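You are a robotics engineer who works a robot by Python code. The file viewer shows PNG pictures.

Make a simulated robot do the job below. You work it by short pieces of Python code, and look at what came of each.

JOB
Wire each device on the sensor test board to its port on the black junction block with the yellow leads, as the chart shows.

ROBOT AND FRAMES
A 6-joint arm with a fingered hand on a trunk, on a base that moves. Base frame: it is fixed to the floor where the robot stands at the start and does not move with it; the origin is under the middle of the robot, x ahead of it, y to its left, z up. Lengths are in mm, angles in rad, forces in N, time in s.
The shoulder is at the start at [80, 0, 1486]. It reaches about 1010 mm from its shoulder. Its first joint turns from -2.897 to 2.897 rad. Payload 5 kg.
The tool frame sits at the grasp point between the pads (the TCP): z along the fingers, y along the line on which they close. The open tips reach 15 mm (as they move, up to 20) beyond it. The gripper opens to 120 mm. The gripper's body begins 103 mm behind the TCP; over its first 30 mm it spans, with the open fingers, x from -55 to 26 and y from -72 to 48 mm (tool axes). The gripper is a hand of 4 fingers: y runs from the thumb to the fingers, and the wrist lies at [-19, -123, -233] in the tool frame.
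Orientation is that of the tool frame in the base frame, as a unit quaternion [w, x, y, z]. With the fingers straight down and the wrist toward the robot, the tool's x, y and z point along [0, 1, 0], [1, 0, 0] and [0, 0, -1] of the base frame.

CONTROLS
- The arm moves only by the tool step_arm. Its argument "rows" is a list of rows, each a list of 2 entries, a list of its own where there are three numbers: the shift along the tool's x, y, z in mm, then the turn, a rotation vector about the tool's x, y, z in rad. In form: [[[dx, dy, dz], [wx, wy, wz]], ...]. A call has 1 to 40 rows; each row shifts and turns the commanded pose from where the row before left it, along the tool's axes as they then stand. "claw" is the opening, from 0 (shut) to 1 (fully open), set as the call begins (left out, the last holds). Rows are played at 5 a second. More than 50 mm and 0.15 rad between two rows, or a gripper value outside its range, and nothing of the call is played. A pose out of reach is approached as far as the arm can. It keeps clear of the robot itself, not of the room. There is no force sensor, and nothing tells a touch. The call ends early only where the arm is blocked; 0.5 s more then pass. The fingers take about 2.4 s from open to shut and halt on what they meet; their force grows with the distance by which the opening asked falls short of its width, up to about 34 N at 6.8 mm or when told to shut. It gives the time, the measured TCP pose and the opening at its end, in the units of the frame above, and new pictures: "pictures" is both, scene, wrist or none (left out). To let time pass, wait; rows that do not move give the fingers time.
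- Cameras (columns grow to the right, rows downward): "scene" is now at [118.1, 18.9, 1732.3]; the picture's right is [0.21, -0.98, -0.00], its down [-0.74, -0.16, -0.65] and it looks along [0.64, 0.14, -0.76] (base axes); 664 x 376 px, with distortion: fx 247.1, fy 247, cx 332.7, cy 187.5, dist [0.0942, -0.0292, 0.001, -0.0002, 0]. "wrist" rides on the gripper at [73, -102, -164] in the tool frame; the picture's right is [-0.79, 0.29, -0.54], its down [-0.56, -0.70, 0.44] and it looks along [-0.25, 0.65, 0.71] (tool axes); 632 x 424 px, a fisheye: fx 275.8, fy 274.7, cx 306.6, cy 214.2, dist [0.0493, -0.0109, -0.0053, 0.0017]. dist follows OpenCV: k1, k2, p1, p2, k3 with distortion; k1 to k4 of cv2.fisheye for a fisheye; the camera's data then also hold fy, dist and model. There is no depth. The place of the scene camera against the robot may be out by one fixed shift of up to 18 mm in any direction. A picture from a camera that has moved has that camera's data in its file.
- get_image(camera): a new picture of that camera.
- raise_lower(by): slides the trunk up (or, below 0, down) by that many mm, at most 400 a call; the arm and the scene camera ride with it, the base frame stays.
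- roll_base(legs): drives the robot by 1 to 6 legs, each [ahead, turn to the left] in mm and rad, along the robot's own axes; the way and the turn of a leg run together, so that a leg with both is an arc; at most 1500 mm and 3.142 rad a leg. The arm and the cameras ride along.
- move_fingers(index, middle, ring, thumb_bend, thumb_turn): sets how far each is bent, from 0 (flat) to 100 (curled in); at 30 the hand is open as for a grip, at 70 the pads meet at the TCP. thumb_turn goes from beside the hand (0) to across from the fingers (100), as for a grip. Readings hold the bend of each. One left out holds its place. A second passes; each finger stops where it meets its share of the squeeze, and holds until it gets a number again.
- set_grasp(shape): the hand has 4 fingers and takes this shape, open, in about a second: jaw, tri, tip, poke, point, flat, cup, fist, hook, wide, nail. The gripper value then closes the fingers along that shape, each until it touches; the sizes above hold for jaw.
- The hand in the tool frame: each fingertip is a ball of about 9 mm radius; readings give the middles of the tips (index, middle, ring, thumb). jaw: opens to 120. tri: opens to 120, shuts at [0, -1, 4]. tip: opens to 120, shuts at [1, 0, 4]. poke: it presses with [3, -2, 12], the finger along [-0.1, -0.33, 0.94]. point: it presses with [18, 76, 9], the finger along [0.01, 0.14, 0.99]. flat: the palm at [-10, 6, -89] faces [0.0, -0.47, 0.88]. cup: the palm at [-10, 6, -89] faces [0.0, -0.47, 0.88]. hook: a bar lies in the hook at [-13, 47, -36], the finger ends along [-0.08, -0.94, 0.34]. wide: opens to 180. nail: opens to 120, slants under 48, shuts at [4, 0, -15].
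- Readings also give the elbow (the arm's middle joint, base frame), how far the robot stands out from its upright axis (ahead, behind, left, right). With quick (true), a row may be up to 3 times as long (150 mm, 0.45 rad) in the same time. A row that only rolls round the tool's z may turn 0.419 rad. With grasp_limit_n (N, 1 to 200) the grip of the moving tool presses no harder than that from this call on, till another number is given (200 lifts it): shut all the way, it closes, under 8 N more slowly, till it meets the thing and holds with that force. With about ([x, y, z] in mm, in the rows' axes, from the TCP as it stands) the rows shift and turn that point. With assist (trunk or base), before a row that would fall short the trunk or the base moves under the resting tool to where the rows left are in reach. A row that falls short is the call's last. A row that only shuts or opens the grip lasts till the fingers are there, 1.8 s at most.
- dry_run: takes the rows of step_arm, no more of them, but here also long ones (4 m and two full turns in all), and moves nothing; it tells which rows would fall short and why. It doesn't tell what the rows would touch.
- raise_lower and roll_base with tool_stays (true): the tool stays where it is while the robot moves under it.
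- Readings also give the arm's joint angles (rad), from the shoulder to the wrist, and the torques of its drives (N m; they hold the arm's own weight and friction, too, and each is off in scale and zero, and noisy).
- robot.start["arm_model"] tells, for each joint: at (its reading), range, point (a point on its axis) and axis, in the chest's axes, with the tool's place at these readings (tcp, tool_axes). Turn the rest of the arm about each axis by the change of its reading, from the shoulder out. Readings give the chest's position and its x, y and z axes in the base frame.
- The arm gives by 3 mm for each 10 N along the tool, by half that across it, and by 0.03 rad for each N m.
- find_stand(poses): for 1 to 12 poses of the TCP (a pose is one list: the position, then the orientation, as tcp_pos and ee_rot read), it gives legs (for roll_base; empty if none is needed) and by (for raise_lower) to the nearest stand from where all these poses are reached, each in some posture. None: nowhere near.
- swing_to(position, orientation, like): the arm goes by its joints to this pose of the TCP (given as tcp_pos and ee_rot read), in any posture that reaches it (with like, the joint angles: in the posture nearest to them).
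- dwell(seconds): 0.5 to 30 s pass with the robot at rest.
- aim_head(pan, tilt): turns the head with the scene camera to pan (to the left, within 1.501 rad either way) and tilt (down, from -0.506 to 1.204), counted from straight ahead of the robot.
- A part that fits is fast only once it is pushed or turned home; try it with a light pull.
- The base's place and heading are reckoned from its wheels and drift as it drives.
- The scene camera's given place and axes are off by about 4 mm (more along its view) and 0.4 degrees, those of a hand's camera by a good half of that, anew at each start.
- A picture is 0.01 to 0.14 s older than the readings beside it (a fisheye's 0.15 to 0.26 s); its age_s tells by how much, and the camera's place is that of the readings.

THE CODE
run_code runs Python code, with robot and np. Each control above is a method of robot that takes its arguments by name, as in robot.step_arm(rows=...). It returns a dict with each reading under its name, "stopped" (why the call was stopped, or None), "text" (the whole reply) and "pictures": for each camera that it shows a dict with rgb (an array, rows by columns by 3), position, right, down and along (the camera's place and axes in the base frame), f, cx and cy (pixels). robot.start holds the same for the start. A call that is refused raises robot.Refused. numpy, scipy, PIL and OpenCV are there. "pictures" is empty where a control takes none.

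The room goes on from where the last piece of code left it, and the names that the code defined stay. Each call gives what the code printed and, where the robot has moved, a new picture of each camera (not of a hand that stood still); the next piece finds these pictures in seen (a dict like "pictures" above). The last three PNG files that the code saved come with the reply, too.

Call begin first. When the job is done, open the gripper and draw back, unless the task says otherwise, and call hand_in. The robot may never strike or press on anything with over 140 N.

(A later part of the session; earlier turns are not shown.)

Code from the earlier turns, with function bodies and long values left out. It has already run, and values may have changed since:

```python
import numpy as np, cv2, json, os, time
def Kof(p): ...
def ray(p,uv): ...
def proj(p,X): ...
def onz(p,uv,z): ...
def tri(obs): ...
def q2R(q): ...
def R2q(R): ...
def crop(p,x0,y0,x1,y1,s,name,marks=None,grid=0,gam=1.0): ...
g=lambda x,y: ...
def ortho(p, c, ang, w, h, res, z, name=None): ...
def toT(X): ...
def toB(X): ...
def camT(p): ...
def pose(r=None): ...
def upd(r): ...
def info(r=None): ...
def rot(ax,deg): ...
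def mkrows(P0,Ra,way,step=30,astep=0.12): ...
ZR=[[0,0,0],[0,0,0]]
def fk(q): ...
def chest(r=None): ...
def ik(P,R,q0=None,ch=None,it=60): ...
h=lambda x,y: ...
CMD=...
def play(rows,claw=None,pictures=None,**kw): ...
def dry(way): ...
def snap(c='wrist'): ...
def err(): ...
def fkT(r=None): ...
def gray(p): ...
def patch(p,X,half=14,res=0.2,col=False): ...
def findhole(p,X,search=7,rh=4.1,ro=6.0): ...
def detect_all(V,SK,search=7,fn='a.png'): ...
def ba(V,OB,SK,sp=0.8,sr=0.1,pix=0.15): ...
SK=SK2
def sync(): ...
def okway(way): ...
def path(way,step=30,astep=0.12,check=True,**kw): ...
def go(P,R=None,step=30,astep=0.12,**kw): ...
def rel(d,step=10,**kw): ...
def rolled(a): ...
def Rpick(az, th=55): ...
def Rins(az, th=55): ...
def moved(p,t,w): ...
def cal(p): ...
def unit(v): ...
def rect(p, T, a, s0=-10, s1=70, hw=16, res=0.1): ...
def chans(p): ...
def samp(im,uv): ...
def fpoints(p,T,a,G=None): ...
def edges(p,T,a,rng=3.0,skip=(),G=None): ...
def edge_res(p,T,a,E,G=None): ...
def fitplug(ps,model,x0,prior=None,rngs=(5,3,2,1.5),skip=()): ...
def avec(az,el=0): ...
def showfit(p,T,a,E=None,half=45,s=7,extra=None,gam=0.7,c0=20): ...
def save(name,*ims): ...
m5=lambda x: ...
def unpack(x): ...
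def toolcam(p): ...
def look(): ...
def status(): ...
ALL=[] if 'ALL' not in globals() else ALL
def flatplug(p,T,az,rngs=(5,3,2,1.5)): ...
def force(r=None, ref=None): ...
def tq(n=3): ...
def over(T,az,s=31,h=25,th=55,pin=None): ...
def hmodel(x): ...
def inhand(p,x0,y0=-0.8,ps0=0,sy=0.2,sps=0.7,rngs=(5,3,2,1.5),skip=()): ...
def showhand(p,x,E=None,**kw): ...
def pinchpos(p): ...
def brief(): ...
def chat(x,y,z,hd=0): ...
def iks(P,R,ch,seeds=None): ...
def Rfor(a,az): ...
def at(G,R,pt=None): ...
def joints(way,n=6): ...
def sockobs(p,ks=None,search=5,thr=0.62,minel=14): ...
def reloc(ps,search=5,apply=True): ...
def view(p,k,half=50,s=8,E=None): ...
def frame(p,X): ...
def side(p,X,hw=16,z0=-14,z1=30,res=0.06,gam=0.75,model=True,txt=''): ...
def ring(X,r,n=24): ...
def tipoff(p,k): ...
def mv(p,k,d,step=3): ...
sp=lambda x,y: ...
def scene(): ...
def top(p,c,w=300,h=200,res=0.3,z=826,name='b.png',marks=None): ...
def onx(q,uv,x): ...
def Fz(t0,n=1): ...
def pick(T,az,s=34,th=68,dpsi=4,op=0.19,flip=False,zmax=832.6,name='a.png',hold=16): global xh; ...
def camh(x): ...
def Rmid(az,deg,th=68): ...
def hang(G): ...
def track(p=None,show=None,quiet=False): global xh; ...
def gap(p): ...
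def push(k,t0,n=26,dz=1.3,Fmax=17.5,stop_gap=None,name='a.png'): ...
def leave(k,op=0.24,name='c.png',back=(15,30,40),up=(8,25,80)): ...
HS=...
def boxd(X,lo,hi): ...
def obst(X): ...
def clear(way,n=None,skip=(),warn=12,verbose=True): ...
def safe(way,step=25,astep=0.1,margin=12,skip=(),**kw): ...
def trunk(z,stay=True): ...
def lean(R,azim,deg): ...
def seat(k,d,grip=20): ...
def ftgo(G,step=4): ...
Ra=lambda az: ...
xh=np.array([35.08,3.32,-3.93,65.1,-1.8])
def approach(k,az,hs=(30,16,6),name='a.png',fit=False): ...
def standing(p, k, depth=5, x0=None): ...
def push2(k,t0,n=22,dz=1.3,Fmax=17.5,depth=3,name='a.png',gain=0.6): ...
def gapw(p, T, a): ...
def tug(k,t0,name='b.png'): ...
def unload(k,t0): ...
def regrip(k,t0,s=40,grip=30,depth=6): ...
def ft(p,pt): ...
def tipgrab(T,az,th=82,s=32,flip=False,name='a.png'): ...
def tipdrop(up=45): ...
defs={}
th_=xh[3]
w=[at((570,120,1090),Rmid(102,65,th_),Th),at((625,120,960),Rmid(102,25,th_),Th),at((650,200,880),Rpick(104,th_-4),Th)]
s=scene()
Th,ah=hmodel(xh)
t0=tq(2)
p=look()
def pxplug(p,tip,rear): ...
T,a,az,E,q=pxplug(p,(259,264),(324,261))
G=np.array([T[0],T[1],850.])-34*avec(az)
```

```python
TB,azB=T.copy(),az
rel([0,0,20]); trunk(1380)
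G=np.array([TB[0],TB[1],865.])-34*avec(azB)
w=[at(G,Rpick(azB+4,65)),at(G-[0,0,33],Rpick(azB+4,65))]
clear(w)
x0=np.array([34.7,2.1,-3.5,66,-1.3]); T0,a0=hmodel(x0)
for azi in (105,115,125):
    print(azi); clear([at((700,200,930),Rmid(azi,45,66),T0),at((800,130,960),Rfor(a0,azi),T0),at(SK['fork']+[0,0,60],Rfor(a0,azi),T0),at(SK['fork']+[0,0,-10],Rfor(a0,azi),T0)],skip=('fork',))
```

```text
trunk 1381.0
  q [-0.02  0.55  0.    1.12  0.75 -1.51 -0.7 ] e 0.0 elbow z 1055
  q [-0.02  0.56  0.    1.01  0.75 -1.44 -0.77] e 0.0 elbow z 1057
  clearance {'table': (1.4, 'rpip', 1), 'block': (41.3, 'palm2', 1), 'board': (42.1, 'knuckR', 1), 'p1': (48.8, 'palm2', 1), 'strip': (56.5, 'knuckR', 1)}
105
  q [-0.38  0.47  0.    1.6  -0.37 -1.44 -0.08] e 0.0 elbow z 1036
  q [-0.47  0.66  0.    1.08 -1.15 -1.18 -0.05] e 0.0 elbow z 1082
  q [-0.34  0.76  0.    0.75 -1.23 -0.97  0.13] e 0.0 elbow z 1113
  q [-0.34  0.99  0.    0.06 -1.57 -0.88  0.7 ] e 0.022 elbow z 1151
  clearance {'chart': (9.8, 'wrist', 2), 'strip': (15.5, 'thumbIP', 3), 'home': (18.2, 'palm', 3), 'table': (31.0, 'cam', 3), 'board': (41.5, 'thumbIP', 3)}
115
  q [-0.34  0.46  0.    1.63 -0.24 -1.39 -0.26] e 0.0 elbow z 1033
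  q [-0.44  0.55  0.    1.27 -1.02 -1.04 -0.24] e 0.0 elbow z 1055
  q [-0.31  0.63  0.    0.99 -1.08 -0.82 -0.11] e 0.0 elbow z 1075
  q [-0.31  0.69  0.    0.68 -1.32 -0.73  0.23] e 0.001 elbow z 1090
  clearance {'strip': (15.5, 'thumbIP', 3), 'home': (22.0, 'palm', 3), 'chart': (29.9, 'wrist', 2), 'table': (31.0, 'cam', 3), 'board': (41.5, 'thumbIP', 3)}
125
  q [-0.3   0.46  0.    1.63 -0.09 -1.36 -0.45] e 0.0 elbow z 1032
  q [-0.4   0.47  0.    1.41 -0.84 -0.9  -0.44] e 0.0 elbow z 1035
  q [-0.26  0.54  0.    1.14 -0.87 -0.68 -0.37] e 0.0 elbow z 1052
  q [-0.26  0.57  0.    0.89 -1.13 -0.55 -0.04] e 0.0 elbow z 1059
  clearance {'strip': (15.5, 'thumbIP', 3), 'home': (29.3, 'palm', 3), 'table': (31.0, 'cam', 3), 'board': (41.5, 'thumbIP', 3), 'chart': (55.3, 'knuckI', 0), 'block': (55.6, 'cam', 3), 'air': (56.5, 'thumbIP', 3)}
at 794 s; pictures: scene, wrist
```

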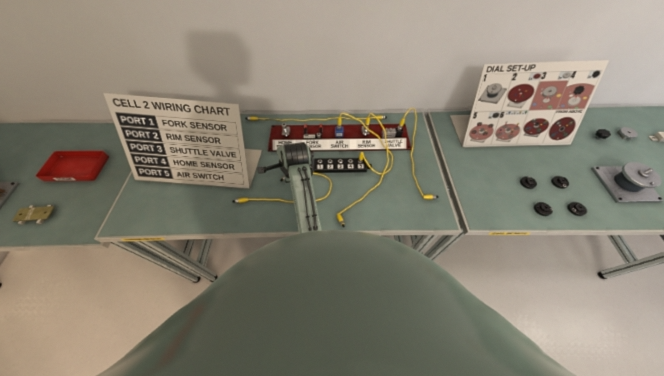

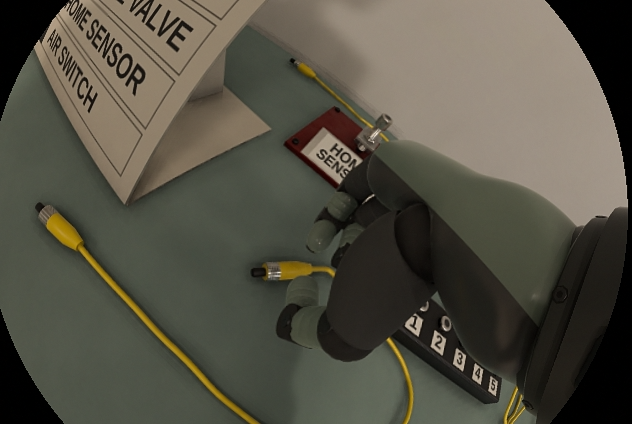

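```python
trunk(1340)
G=np.array([TB[0],TB[1],868.])-34*avec(azB)
safe([at(G,Rpick(azB+4,65))],step=12,margin=5)
pick(TB,azB,th=65,dpsi=4)
```

```text
trunk 1341.2
  q [-0.02  0.56  0.    1.23  0.74 -1.6  -0.62] e 0.0 elbow z 1017
  clearance {'table': (37.4, 'rpip', 0)}
plug [633.247 201.004 829.6  ] 136.84007656684233 (70, 0.11) [  1.283  -1.494 -19.218]
touch 4 [-0.398  0.311  2.452] contact z 831.6 [660.173 177.371 830.678] open 24.2 idx [3.3, 20.8, -15.0] thumb [3.0, -21.6, -17.2]
hand [35.106  1.604 -3.474 65.147 -4.25 ] (72, 0.18) tip [630.123 196.089 837.471] axis [-0.822  0.57  -0.002] camh 29 open 6.9 idx [5.8, 11.3, -15.0] thumb [2.8, -16.2, -16.9]
hand [35.11   1.609 -3.47  65.163 -4.264] (72, 0.19) tip [630.116 196.088 837.477] axis [-0.822  0.57  -0.002] camh 29 open 6.9 idx [5.8, 11.3, -15.0] thumb [2.8, -16.2, -16.9]
at 810 s; pictures: scene, wrist, a.png
```

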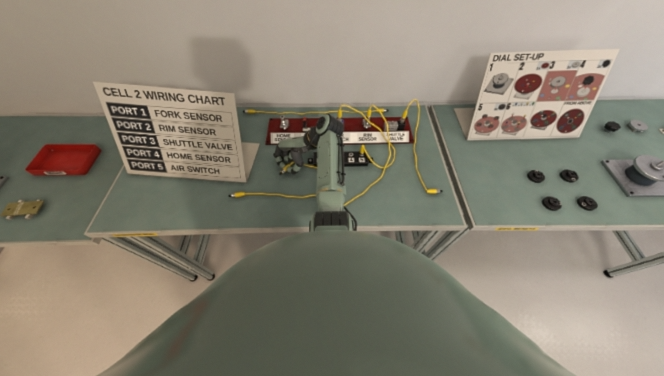

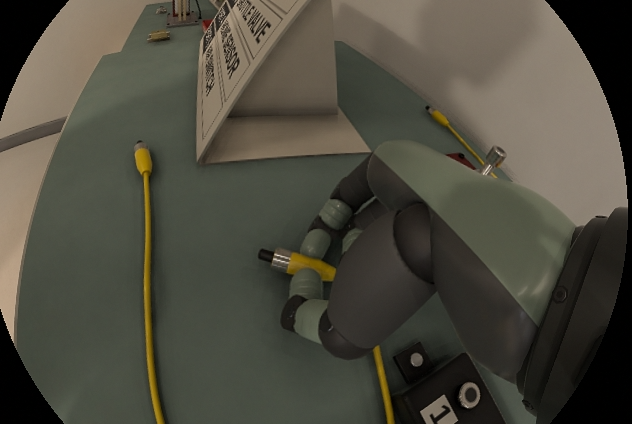

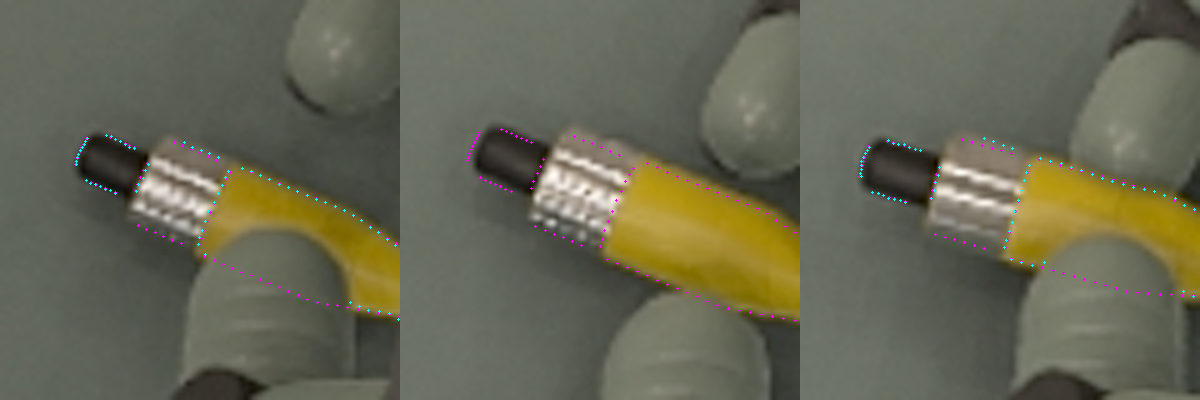

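```python
Th,ah=hmodel(xh); azi=120
w=[at((680,200,900),Rmid(130,25,65),Th),at((760,170,940),Rfor(ah,azi),Th)]
safe(w,step=22,astep=0.12,margin=5); p,E=track(show='a.png')
Th,ah=hmodel(xh)
w=[at((830,90,930),Rfor(ah,azi),Th),at(SK['fork']+[0,0,50],Rfor(ah,azi),Th)]
safe(w,step=15,astep=0.1,margin=5,skip=('fork',)); xg=xh.copy(); p,E=track(show='c.png')
s=scene(); top(s,(700,100),w=800,h=560,res=1.0,z=826)
```

```text
q [-0.15  0.52  0.    1.55  0.32 -1.5  -0.48] e 0.0 elbow z 1006
  q [-0.52  0.46  0.    1.47 -0.97 -1.07 -0.3 ] e 0.0 elbow z 994
  clearance {'chart': (21.2, 'palm2', 1), 'table': (41.0, 'rpip', 0), 'strip': (55.4, 'knuckR', 0), 'board': (59.5, 'rpip', 0)}
hand [35.108  1.852 -3.637 64.168 -2.696] (67, 0.11) tip [760.366 169.689 939.076] axis [ 0.036 -0.002 -0.999] camh 34 open 6.8 idx [5.8, 11.3, -15.0] thumb [2.8, -16.2, -16.9]
  q [-0.33  0.55  0.    1.32 -0.85 -0.91 -0.39] e 0.0 elbow z 1013
  q [-0.28  0.59  0.    1.17 -0.88 -0.8  -0.32] e 0.0 elbow z 1023
  clearance {'chart': (41.2, 'palm2', 0)}
hand [35.62   2.682 -3.138 64.393 -1.593] (67, 0.11) tip [856.985  65.026 902.631] axis [ 0.019  0.008 -1.   ] camh 36 open 6.0 idx [4.9, 11.4, -13.4] thumb [2.4, -15.4, -16.8]
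at 816 s; pictures: scene, wrist, a.png, c.png, b.png
```

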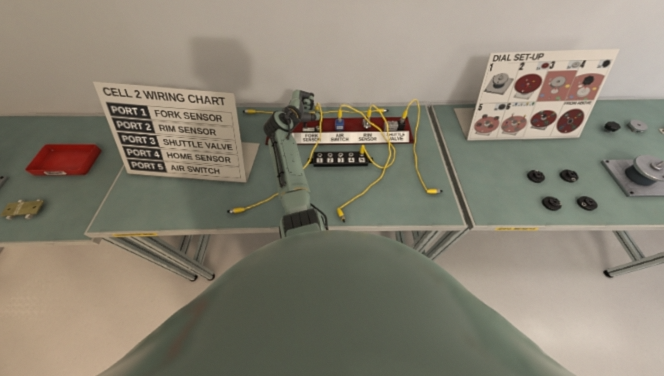

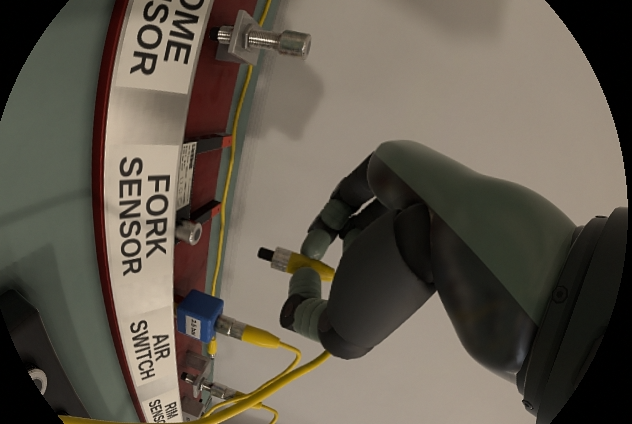

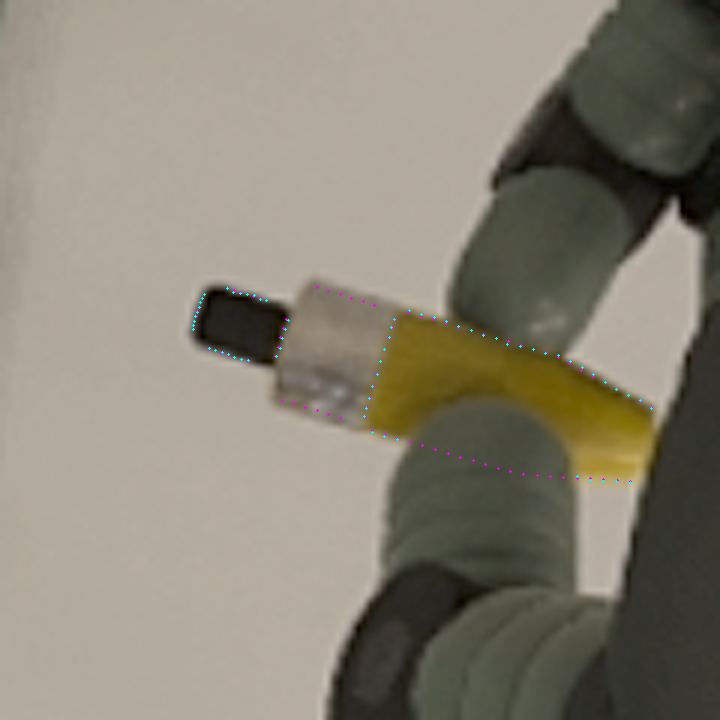

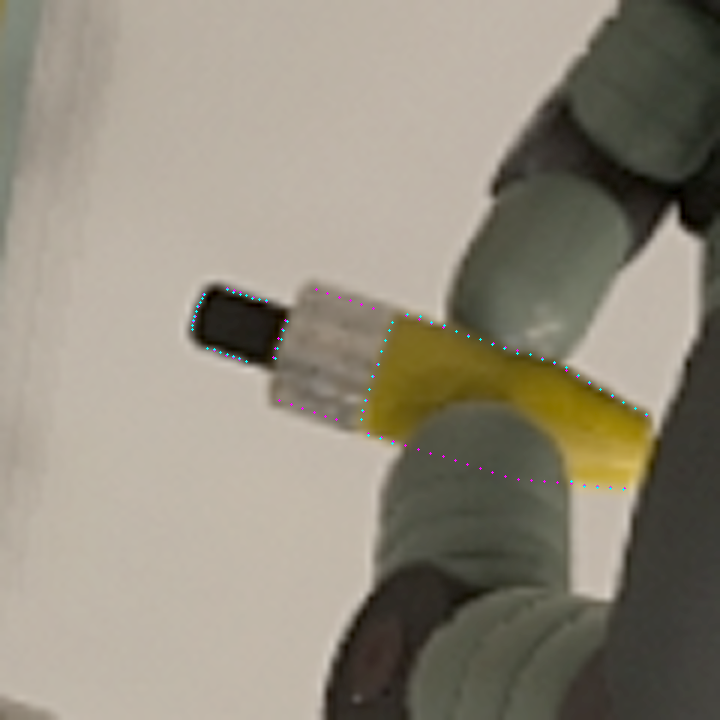

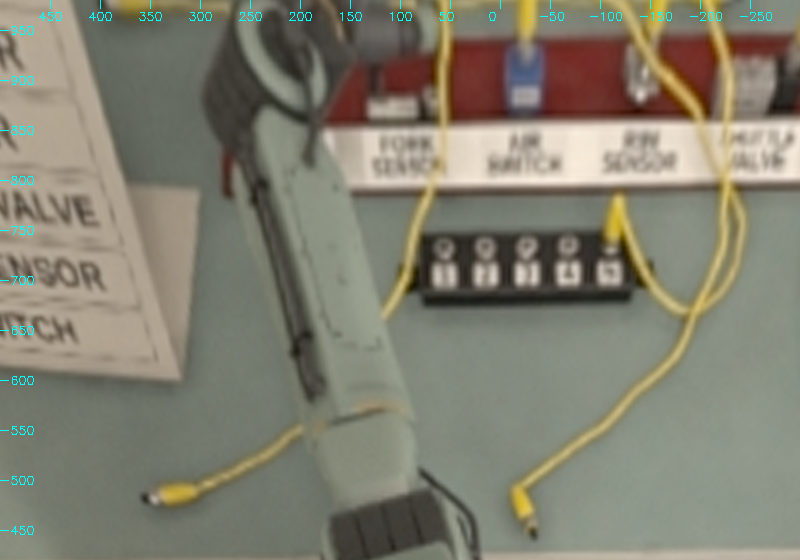

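```python
k='fork'; p=approach(k,120)
```

```text
off [-0.905 -1.169 30.068] [0.075 0.02 ] mean [-0.453 -0.585 30.034] open 6.0 idx [4.9, 11.4, -13.4] thumb [2.4, -15.4, -16.8]
   off [ 0.28  -1.056 16.716] [0.075 0.039] mean [ 0.093 -0.352 16.239] open 6.2 idx [4.9, 11.4, -13.4] thumb [2.4, -15.4, -16.8]
   off [-1.333 -0.379  5.099] [0.    0.046] mean [-0.333 -0.095  5.775] open 6.2 idx [4.9, 11.4, -13.4] thumb [2.4, -15.4, -16.8]
at 822 s; pictures: scene, wrist, a.png
```

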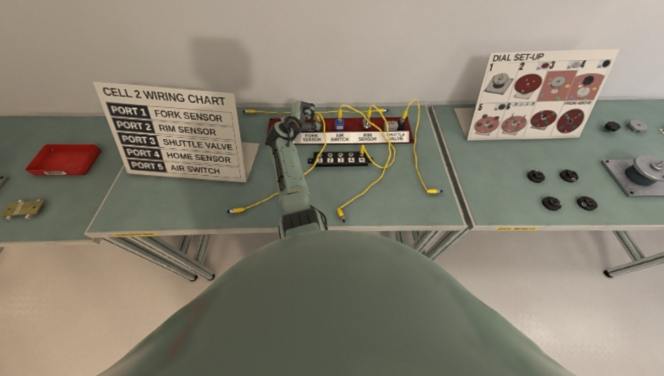

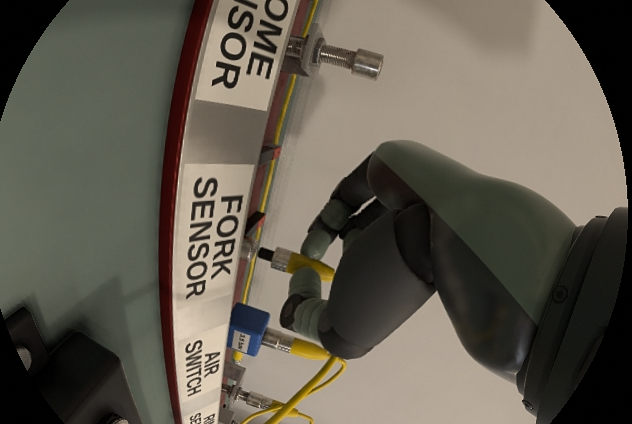

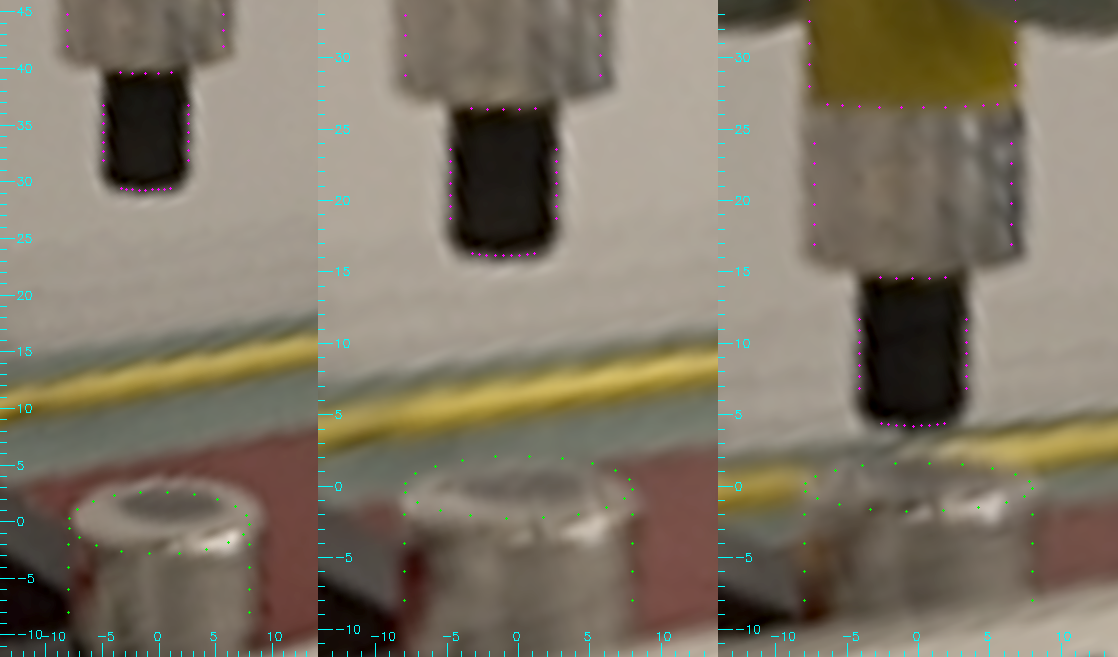

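```python
mv(p,k,[0.3,0.55,-2.5]); mv(p,k,[0,0,-1.0]); t0=tq(3); p=look(); print(tipoff(p,k))
push(k,t0,stop_gap=7.5,n=9)
```

```text
(array([-0.361,  1.212,  0.877]), array([0.05 , 0.048]))
0 [0.1 1.  0.2] F [ 0.3 -0.2  0.2] gap 10.9 6.1
1 [-1.6  1.1 -1.1] F [-0.7 -0.4  2.3] gap 9.7 5.9
2 [-1.4  1.3 -1.6] F [ 2.8 -1.2  1.5] gap 8.4 5.9
3 [-0.9  0.4 -1.6] F [ 1.1 -0.9  3.4] gap 8.6 5.9
4 [ 0.5  0.6 -4.3] F [ 1.9 -0.8  2.8] gap 6.5 5.9
at 827 s; pictures: scene, wrist, a.png
```

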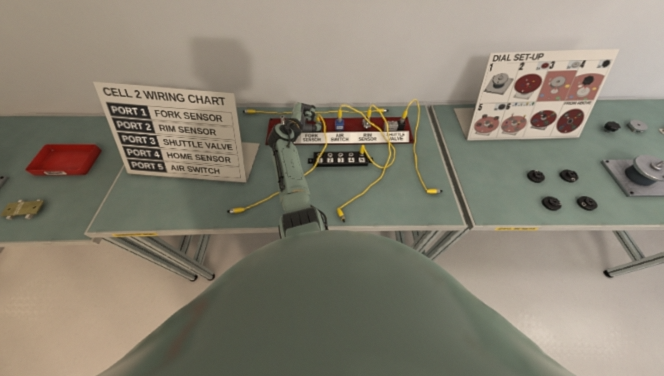

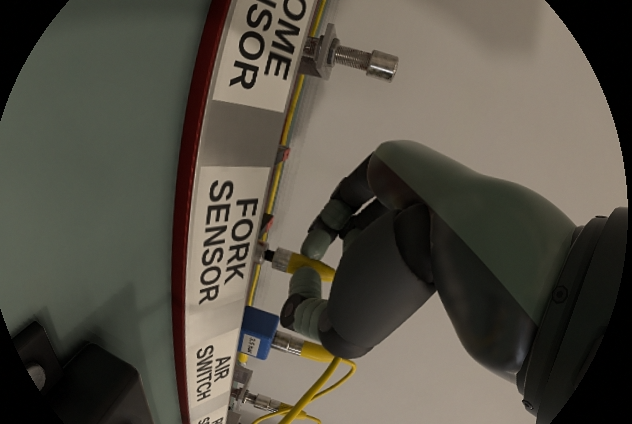

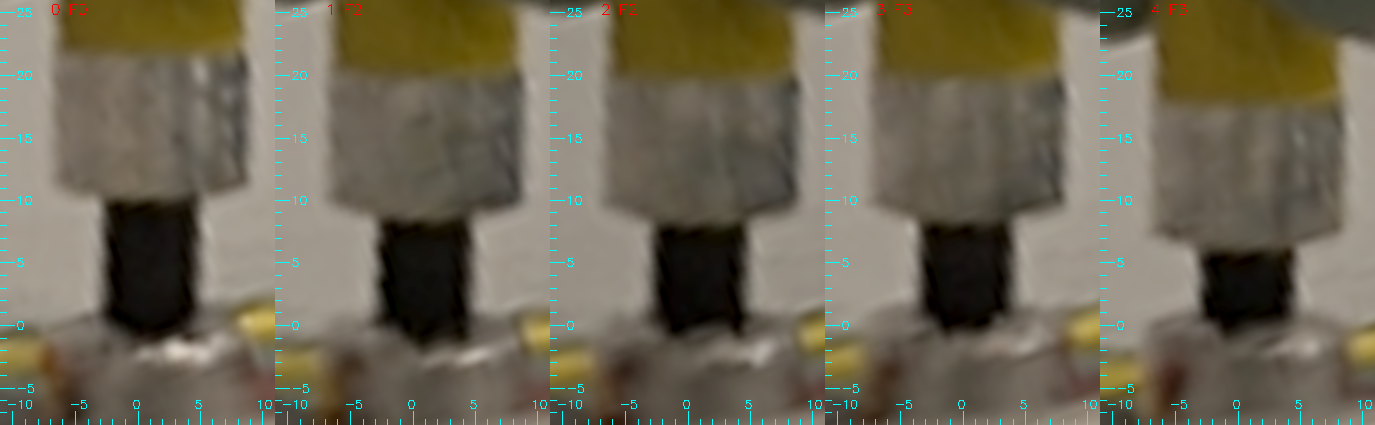

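```python
play([ZR]*2,claw=0.0,grasp_limit_n=20)
done=push2(k,t0,n=12,Fmax=14.5,depth=4,gain=0.4); print(done)
```

```text
0 F [0.2 0.5 4.5] depth 4.2 gap 6.4 tilt -0.3  grip at 35.3 range -2.4 (59, 0.16) 5.9
1 F [0.8 0.4 4.9] depth 3.8 gap 6.1 tilt -0.2  grip at 35.3 range -3.0 (57, 0.15) 5.9
2 F [1.1 0.4 6.1] depth 3.7 gap 5.5 tilt 0.1  grip at 35.1 range -2.6 (52, 0.15) 5.9
3 F [ 0.3 -0.1  8.1] depth 4.7 gap 5.2 tilt 1.1  grip at 33.8 range -3.3 (52, 0.17) 6.2
4 F [0.2 0.1 9.3] depth 5.3 gap 4.7 tilt 0.7  grip at 34.4 range -2.9 (51, 0.11) 6.2
5 F [ 1.  -0.  10.6] depth 5.3 gap 4.0 tilt 1.4  grip at 34.4 range -3.2 (51, 0.13) 6.2
6 F [ 2.7 -1.1 10.6] depth 5.8 gap 4.4 tilt 1.7  grip at 34.3 range -3.2 (39, 0.18) 6.2
7 F [ 0.3 -0.8  9.1] depth 9.9 gap 0.0 tilt -0.1  grip at 33.8 range -3.3 (23, 0.13) 6.3
8 F [1.1 0.6 9.4] depth 10.3 gap 0.0 tilt 0.7  grip at 34.2 range -3.4 (38, 0.16) 6.2
9 F [-2.   1.8 11.6] depth 10.0 gap 0.0 tilt 0.7  grip at 34.2 range -2.8 (39, 0.12) 6.5
True
at 832 s; pictures: scene, wrist, a.png
```

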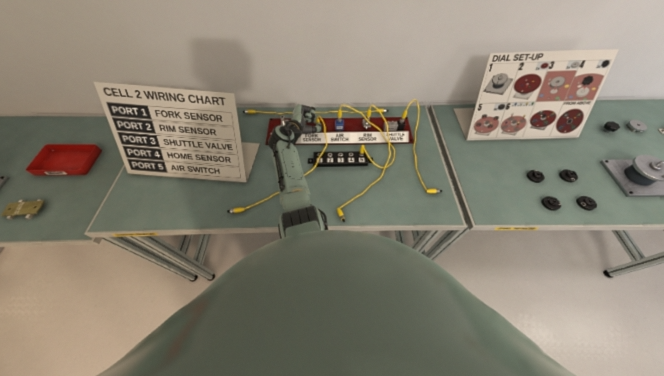

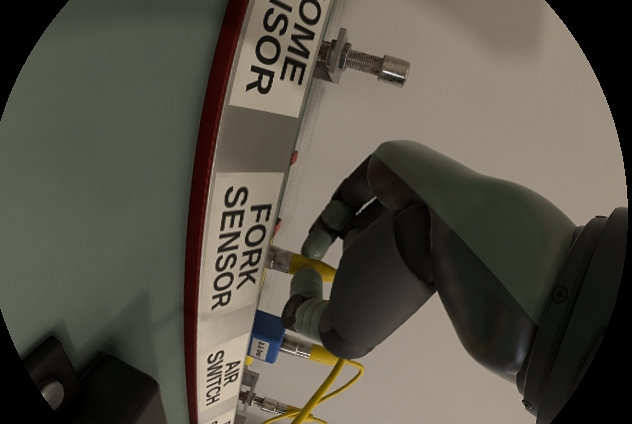

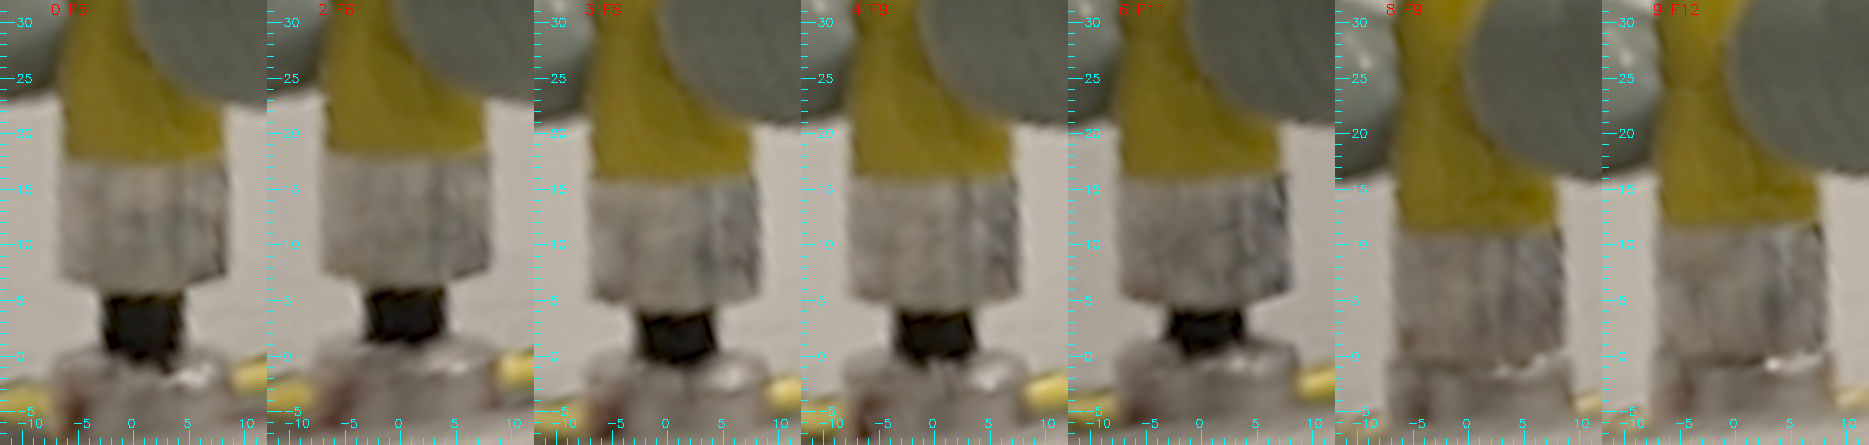

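```python
ok=tug(k,t0); print(ok)
if ok:
    u=CMD[1][:,2].copy(); u[2]=0; u=unit(u); P=CMD[0].copy()
    print(clear([(P-15*u+[0,0,8],None),(P-45*u+[0,0,33],None),(P-85*u+[0,0,113],None)],skip=('fork',)))
    leave(k,back=(15,25,20),up=(8,25,70))
```

```text
tug F 5.9 gap 0.7 depth 10.0
tug F 1.2 gap 0.0 depth 9.7
tug F 0.6 gap 0.0 depth 10.4
tug F -1.7 gap 0.0 depth 9.3
tug F -2.4 gap 0.0 depth 10.1
tug F -4.6 gap 0.0 depth 9.3
True
  q [-0.3   0.58  0.    1.05 -0.99 -0.75 -0.17] e 0.0 elbow z 1021
  q [-0.35  0.56  0.    1.16 -0.95 -0.84 -0.23] e 0.0 elbow z 1016
  q [-0.42  0.57  0.    1.37 -0.87 -1.03 -0.41] e 0.0 elbow z 1020
  clearance {'strip': (21.6, 'thumbIP', 0), 'home': (22.6, 'knuckI', 1), 'chart': (26.4, 'wrist', 1), 'table': (42.5, 'cam', 0), 'board': (47.6, 'thumbIP', 0)}
21.6
at 842 s; pictures: scene, wrist, b.png, c.png
```

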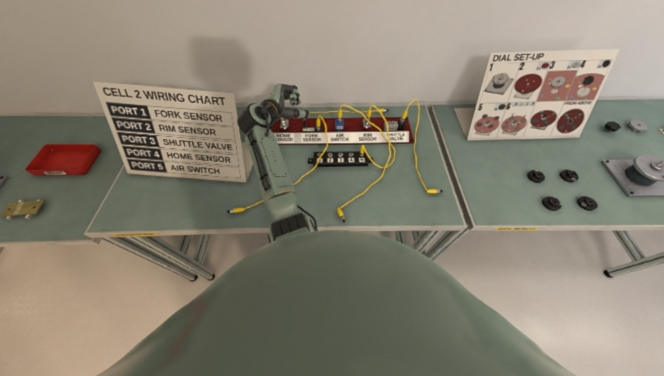

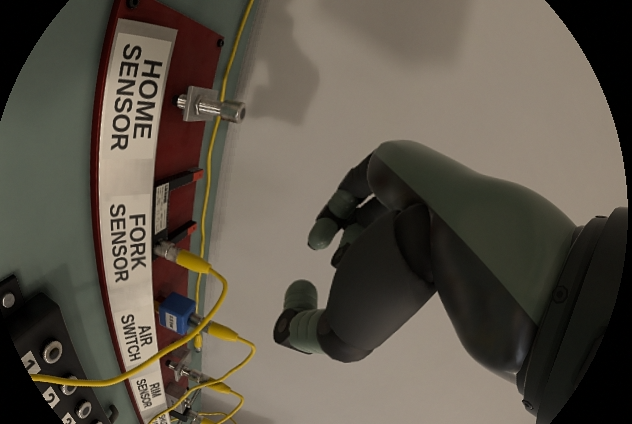

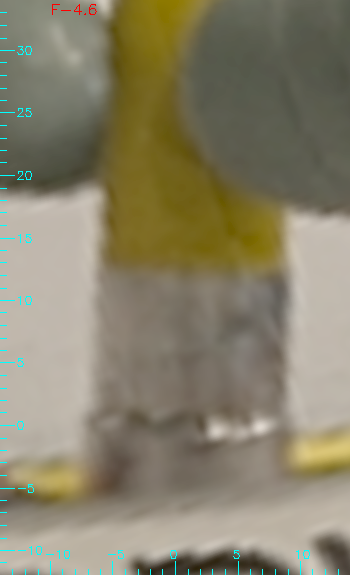

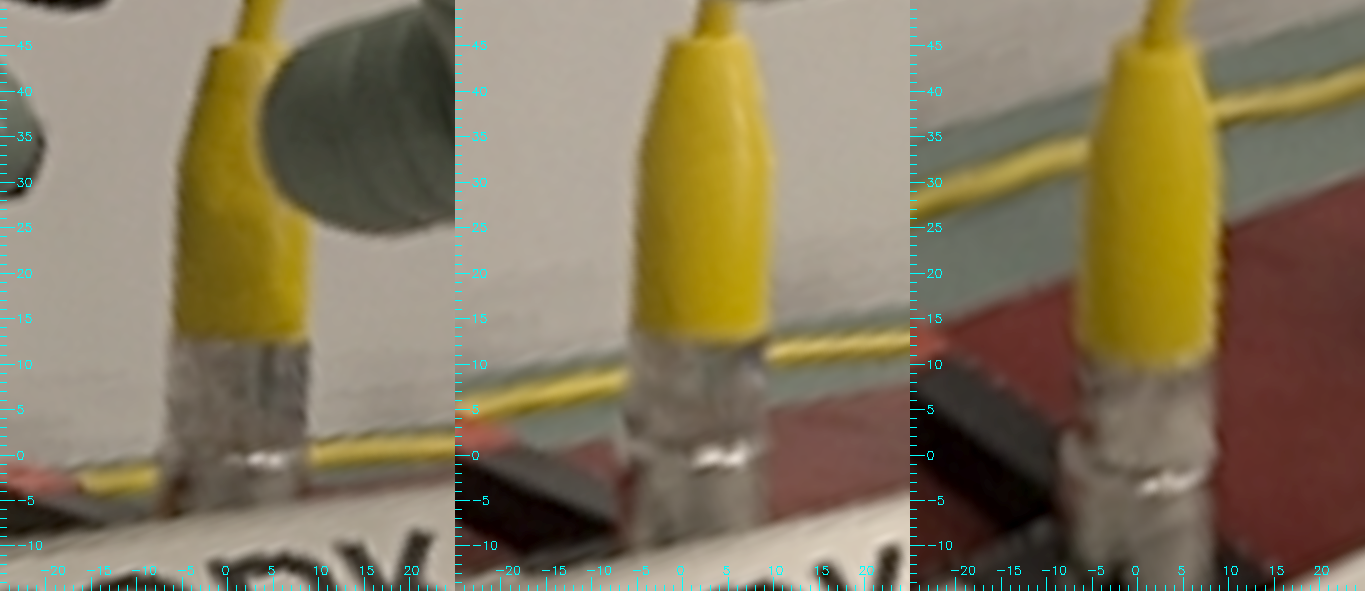

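```python
from scipy.ndimage import gaussian_filter as gf
c=[(i,p_['position'].round(0)) for i,p_ in enumerate(ALL)][-60:]
print(c[::3])
def wallimg(p,X,ys=(-150,350),zs=(850,1150),res=1.5):
    Y,Z=np.meshgrid(np.arange(ys[1],ys[0],-res),np.arange(zs[1],zs[0],-res))
    uv=proj(p,np.c_[np.full(Y.size,X),Y.ravel(),Z.ravel()]).reshape(Y.shape+(2,)).astype(np.float32)
    im=cv2.remap(p['rgb'],uv[...,0],uv[...,1],cv2.INTER_CUBIC).astype(float)
    return im
def hp(im):
    g=np.log(im.mean(2)+5); return gf(g,1.5)-gf(g,6)
ims=[np.clip(128+hp(wallimg(ALL[i],1035))*6000,0,255).astype(np.uint8) for i in (-1,-2,-10,-28)]
save('a.png',*[np.dstack([i]*3) for i in ims])
```

```text
[(351, array([ 459.,  431., 1010.])), (354, array([ 377.,  401., 1051.])), (357, array([399., 343., 999.])), (360, array([398., 343., 994.])), (363, array([ 399.,  341., 1001.])), (366, array([ 407.,  357., 1260.])), (369, array([536., 204., 991.])), (372, array([ 596.,   99., 1000.])), (375, array([598.,  99., 995.])), (378, array([ 598.,  100., 1002.])), (381, array([689., 160., 936.])), (384, array([690., 162., 906.])), (387, array([688., 160., 889.])), (390, array([688., 161., 887.])), (393, array([688., 161., 885.])), (396, array([688., 161., 882.])), (399, array([688., 161., 878.])), (402, array([688., 161., 879.])), (405, array([686., 160., 881.])), (408, array([680., 173., 889.]))]
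at 842 s; pictures: a.png
```

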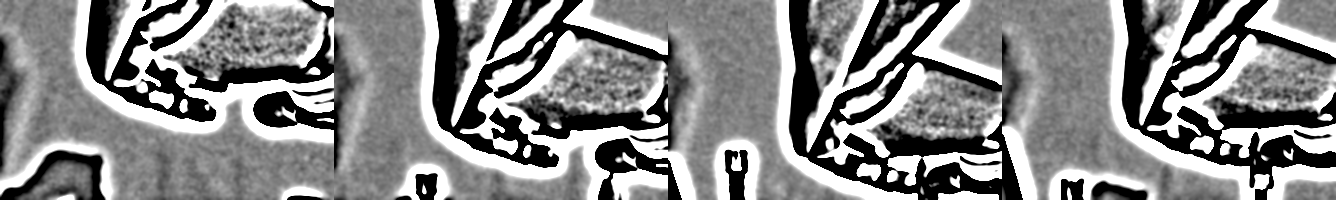

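```python
def evalpose(P,R,bx,tz,by=0,q0=None):
    c,C=chest(); ch=(np.array([bx,by,tz]),C)
    q,e,pts=ik(P,R,q0 if q0 is not None else [-0.4,0.5,0,1.3,0,-1.2,0],ch=ch,it=150)
    sph=[(nm,P+R@np.array(c_),r) for nm,c_,r in HS]+[('forearm',pts[3]+(pts[5]-pts[3])*t,62) for t in np.linspace(0,.9,7)]
    worst={}
    for nm,X,r in sph:
        for o,d in obst(X).items():
            if d-r<worst.get(o,(1e9,))[0]: worst[o]=(round(float(d-r)),nm)
    return q.round(2),round(e,3),pts[3].round(0),{o:v for o,v in sorted(worst.items(),key=lambda t:t[1][0]) if v[0]<45}
P,R=at((975,365,831),Rpick(95,65))
for bx in (60,110,150):
    for tz in (1250,1300,1340):
        print(bx,tz,*evalpose(P,R,bx,tz))
```

```text
60 1250 [-0.32  1.05  0.    0.5   0.2  -0.8   0.34] 0.158 [ 516.  126. 1150.] {'wall': (-6, 'knuckR'), 'table': (0, 'rpip'), 'chart': (17, 'forearm'), 'board': (44, 'palm')}
60 1300 [-0.32  0.99  0.    0.5   0.18 -0.74  0.35] 0.211 [ 509.  124. 1176.] {'wall': (-6, 'knuckR'), 'table': (0, 'rpip'), 'chart': (21, 'forearm'), 'board': (44, 'palm')}
60 1340 [-0.32  0.94  0.    0.5   0.16 -0.69  0.36] 0.261 [ 504.  122. 1198.] {'wall': (-6, 'knuckR'), 'table': (0, 'rpip'), 'chart': (24, 'wrist'), 'board': (44, 'palm')}
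110 1250 [-0.34  1.15  0.    0.23  0.29 -0.66  0.25] 0.007 [ 557.  132. 1128.] {'wall': (-6, 'knuckR'), 'table': (0, 'rpip'), 'chart': (15, 'forearm'), 'board': (44, 'palm')}
110 1300 [-0.34  0.97  0.    0.5   0.22 -0.73  0.32] 0.068 [ 554.  131. 1169.] {'wall': (-6, 'knuckR'), 'table': (0, 'rpip'), 'chart': (14, 'forearm'), 'board': (44, 'palm')}
110 1340 [-0.34  0.92  0.    0.5   0.2  -0.68  0.34] 0.121 [ 548.  129. 1190.] {'wall': (-6, 'knuckR'), 'table': (0, 'rpip'), 'chart': (15, 'forearm'), 'board': (44, 'palm')}
150 1250 [-0.36  0.87  0.    0.81  0.2  -0.94  0.37] 0.0 [ 545.  120. 1018.] {'wall': (-6, 'knuckR'), 'table': (0, 'rpip'), 'chart': (16, 'forearm'), 'board': (44, 'palm')}
150 1300 [-0.36  0.9   0.    0.62  0.23 -0.78  0.32] 0.0 [ 549.  122. 1076.] {'wall': (-6, 'knuckR'), 'table': (0, 'rpip'), 'chart': (16, 'forearm'), 'board': (44, 'palm')}
150 1340 [-0.36  1.03  0.    0.21  0.33 -0.52  0.2 ] 0.002 [ 575.  132. 1165.] {'wall': (-6, 'knuckR'), 'table': (0, 'rpip'), 'chart': (17, 'forearm'), 'board': (44, 'palm')}
at 842 s; pictures: none, as the robot has not moved
```

```python
w=[at((850,110,1030),Rmid(115,60,65)),at((860,170,1010),Rpick(100,65))]
safe(w,step=20,astep=0.1,margin=10)
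p1=look()
r=robot.roll_base(legs=[[150,0]],tool_stays=True); upd(r); sync(); print(r['text'][:300]); print(chest()[0])
trunk(1265); p=look()
```

```text
q [-0.24  0.81  0.    1.28 -0.36 -1.3  -0.45] e 0.0 elbow z 1088
  q [-0.05  0.92  0.    0.97  0.44 -1.26  0.03] e 0.0 elbow z 1126
  clearance {}
time_s: 849.5
tcp_pos: [1017.0, 313.7, 993.4]
ee_rot: [-0.185, 0.485, 0.848, 0.108]
opening: 29.8
shape: nail
bend: [71.0, 93.0, 95.0, 48.0, 100.0]
fingertips: [[2.6, 24.0, -15.6], [-10.4, -4.4, -56.9], [-33.8, -7.7, -65.7], [2.7, -25.0, -16.4]]
joint angles: [-0.073, 0.543, 0.0, 1.707, 0.405, -1.58
[ 148.526    0.186 1341.6  ]
trunk 1268.5
at 851 s; pictures: scene, wrist
```

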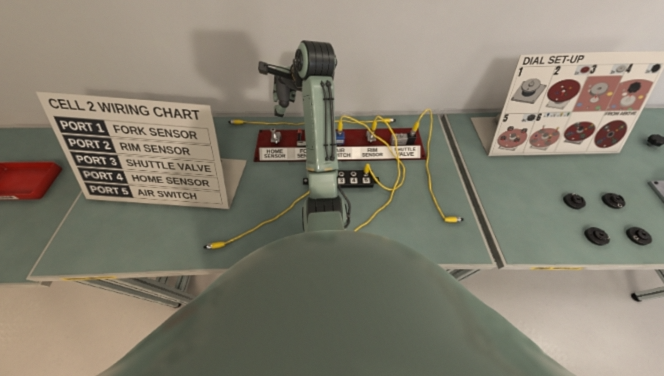

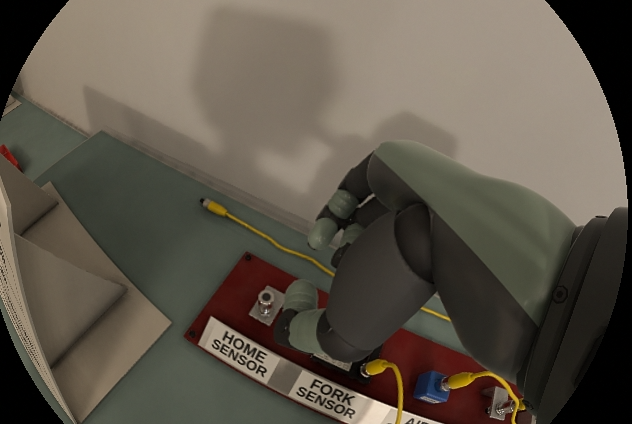

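```python
ps=[p]
for G,R in (((780,130,1120),Rpick(95,60)),((760,130,1010),Rpick(100,70)),((925,300,960),Rpick(97,62))):
    safe([at(G,R)],step=20,margin=10); ps.append(look())
reloc(ps)
save('a.png',*[q['rgb'] for q in ps[1:]])
```

```text
q [ 0.02  0.72  0.    2.09  0.55 -2.01  0.53] e 0.078 elbow z 987
  clearance {}
DRY: would fall short: row 1 (row 1: joint 5 at its end (1 is at the shoulder); short by 22.0 mm and 0.017 rad; the last pose is in reach with the trunk moved by 50.0 mm; with assist the robot looks for a place from which the rows are in reach)
fingertips at the last pose, as now bent (base frame): [[980.0, 257.0, 1118.0], [968.0, 216.0, 1147.0], [975.0, 193.0, 1144.0], [936.0, 236.0, 1120.0]]
Traceback (most recent call last):
  File "code128", line 3, in <module>
    safe([at(G,R)],step=20,margin=10); ps.append(look())
    ~~~~^^^^^^^^^^^^^^^^^^^^^^^^^^^^^
RuntimeError: not in reach
at 851 s; pictures: scene, wrist
```

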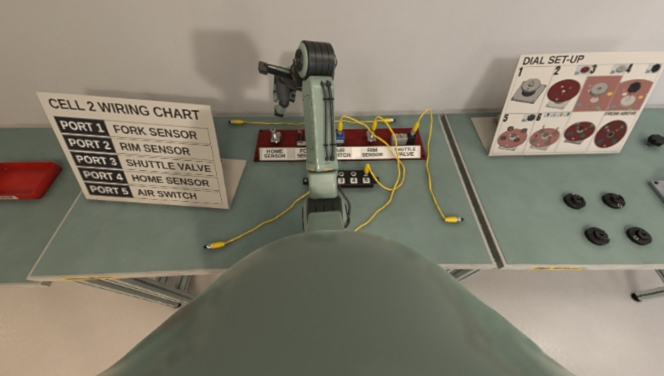

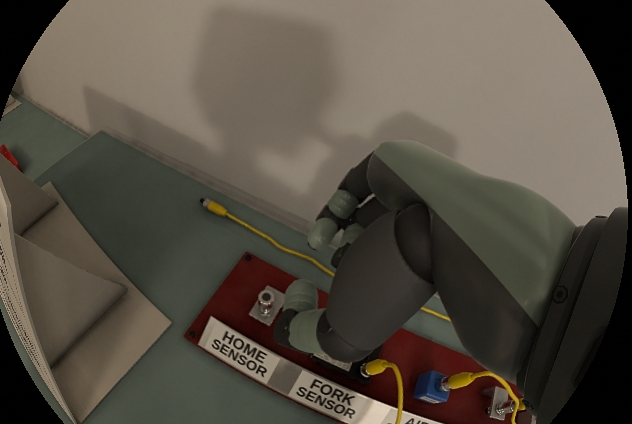

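```python
for G,R in (((790,130,1000),Rmid(100,15,65)),((925,290,960),Rpick(97,62))):
    safe([at(G,R)],step=20,margin=10); ps.append(look())
reloc(ps)
save('a.png',*[q['rgb'] for q in ps[1:]]); print([q['position'].round(0) for q in ps])
```

```text
q [-0.11  0.55  0.    2.04  0.19 -1.94  0.12] e 0.0 elbow z 941
  clearance {'table': (56.2, 'forearm', 0)}
  q [-0.25  0.74  0.    1.39  0.3  -1.39  0.36] e 0.0 elbow z 994
  clearance {'chart': (41.7, 'cam', 0), 'wall': (41.8, 'knuckR', 0)}
reloc [ 4.067 -2.009  1.216  0.209] [['home'], ['p1', 'home'], ['home']] res 0.2
[array([ 760.,  153., 1174.]), array([ 687.,  155., 1159.]), array([ 829.,  267., 1123.])]
at 855 s; pictures: scene, wrist, a.png
```

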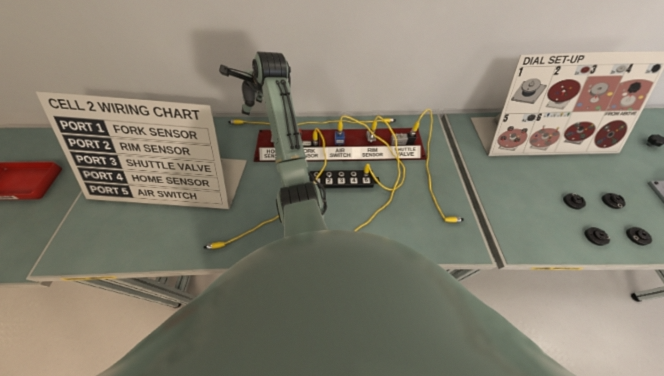

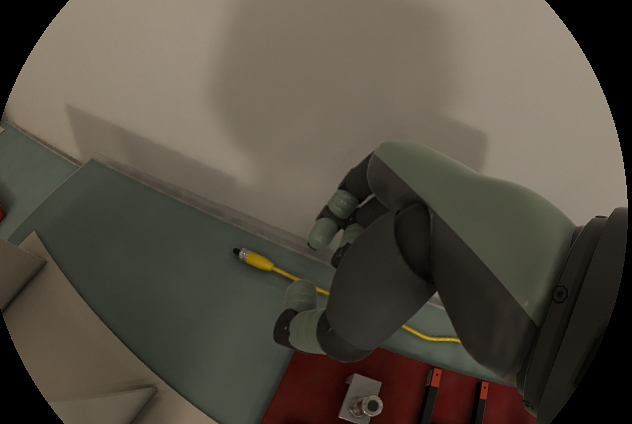

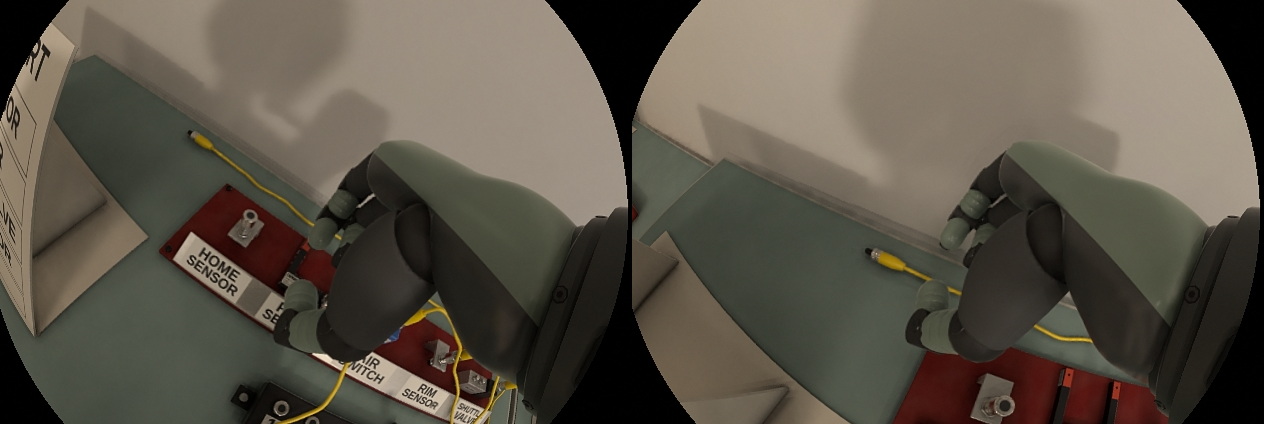

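```python
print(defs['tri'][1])
for X in (1020,1040,1060,1080):
    out=[]
    for q_,uv in zip(ps,((83,84),(86,4),(65,102))):
        d=ray(q_,uv); t=(X-q_['position'][0])/d[0]; out.append((q_['position']+t*d)[1:].round(0))
    print(X,out)
p=ps[-1]; top(p,(990,380),w=260,h=160,res=0.3,z=823)
T,a,az,E,q=pxplug(p,(234,250),(273,268)); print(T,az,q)
```

```text
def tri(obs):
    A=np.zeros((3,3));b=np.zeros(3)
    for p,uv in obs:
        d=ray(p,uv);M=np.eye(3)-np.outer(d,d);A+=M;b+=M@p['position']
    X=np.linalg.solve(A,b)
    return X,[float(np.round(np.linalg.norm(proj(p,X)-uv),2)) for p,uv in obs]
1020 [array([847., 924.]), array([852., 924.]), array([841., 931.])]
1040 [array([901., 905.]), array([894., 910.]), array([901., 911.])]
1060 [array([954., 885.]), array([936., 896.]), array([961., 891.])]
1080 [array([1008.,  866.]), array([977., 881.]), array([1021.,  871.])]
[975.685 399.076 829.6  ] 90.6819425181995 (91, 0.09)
at 855 s; pictures: b.png
```

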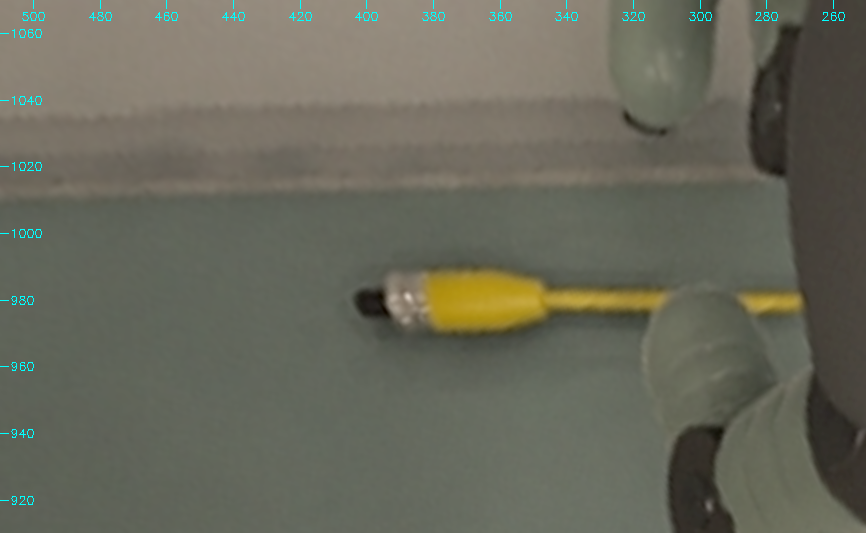

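```python
TE,azE=T.copy(),az; WALL=1040
play([ZR],claw=0.19,grasp_limit_n=5)
RE=lean(Rpick(azE,65),180,3)
G=np.array([TE[0],TE[1],850.])-32*avec(azE)
safe([at(G+[-35,0,40],RE),at(G+[-22,0,0],RE)],step=12,margin=8)
rel([3,0,0]); rel([3,0,0]); t0=tq(3)
for i in range(8):
    rel([2,0,0]); F=Fz(t0,2); p=look(); print(pinchpos(p).round(1),F.round(1),brief())
    if F[0]<-4: break
```

```text
q [-0.41  0.74  0.    1.17  0.07 -1.1   0.53] e 0.0 elbow z 994
  q [-0.4   0.76  0.    1.02  0.09 -0.97  0.51] e 0.0 elbow z 999
  clearance {'chart': (-18.0, 'wrist', 0), 'table': (21.0, 'rpip', 1), 'wall': (24.1, 'knuckI', 1), 'board': (46.5, 'rpip', 1), 'home': (56.6, 'palm2', 1)}
Traceback (most recent call last):
  File "code131", line 5, in <module>
    safe([at(G+[-35,0,40],RE),at(G+[-22,0,0],RE)],step=12,margin=8)
    ~~~~^^^^^^^^^^^^^^^^^^^^^^^^^^^^^^^^^^^^^^^^^^^^^^^^^^^^^^^^^^^
RuntimeError: too close
at 856 s; pictures: scene, wrist
```

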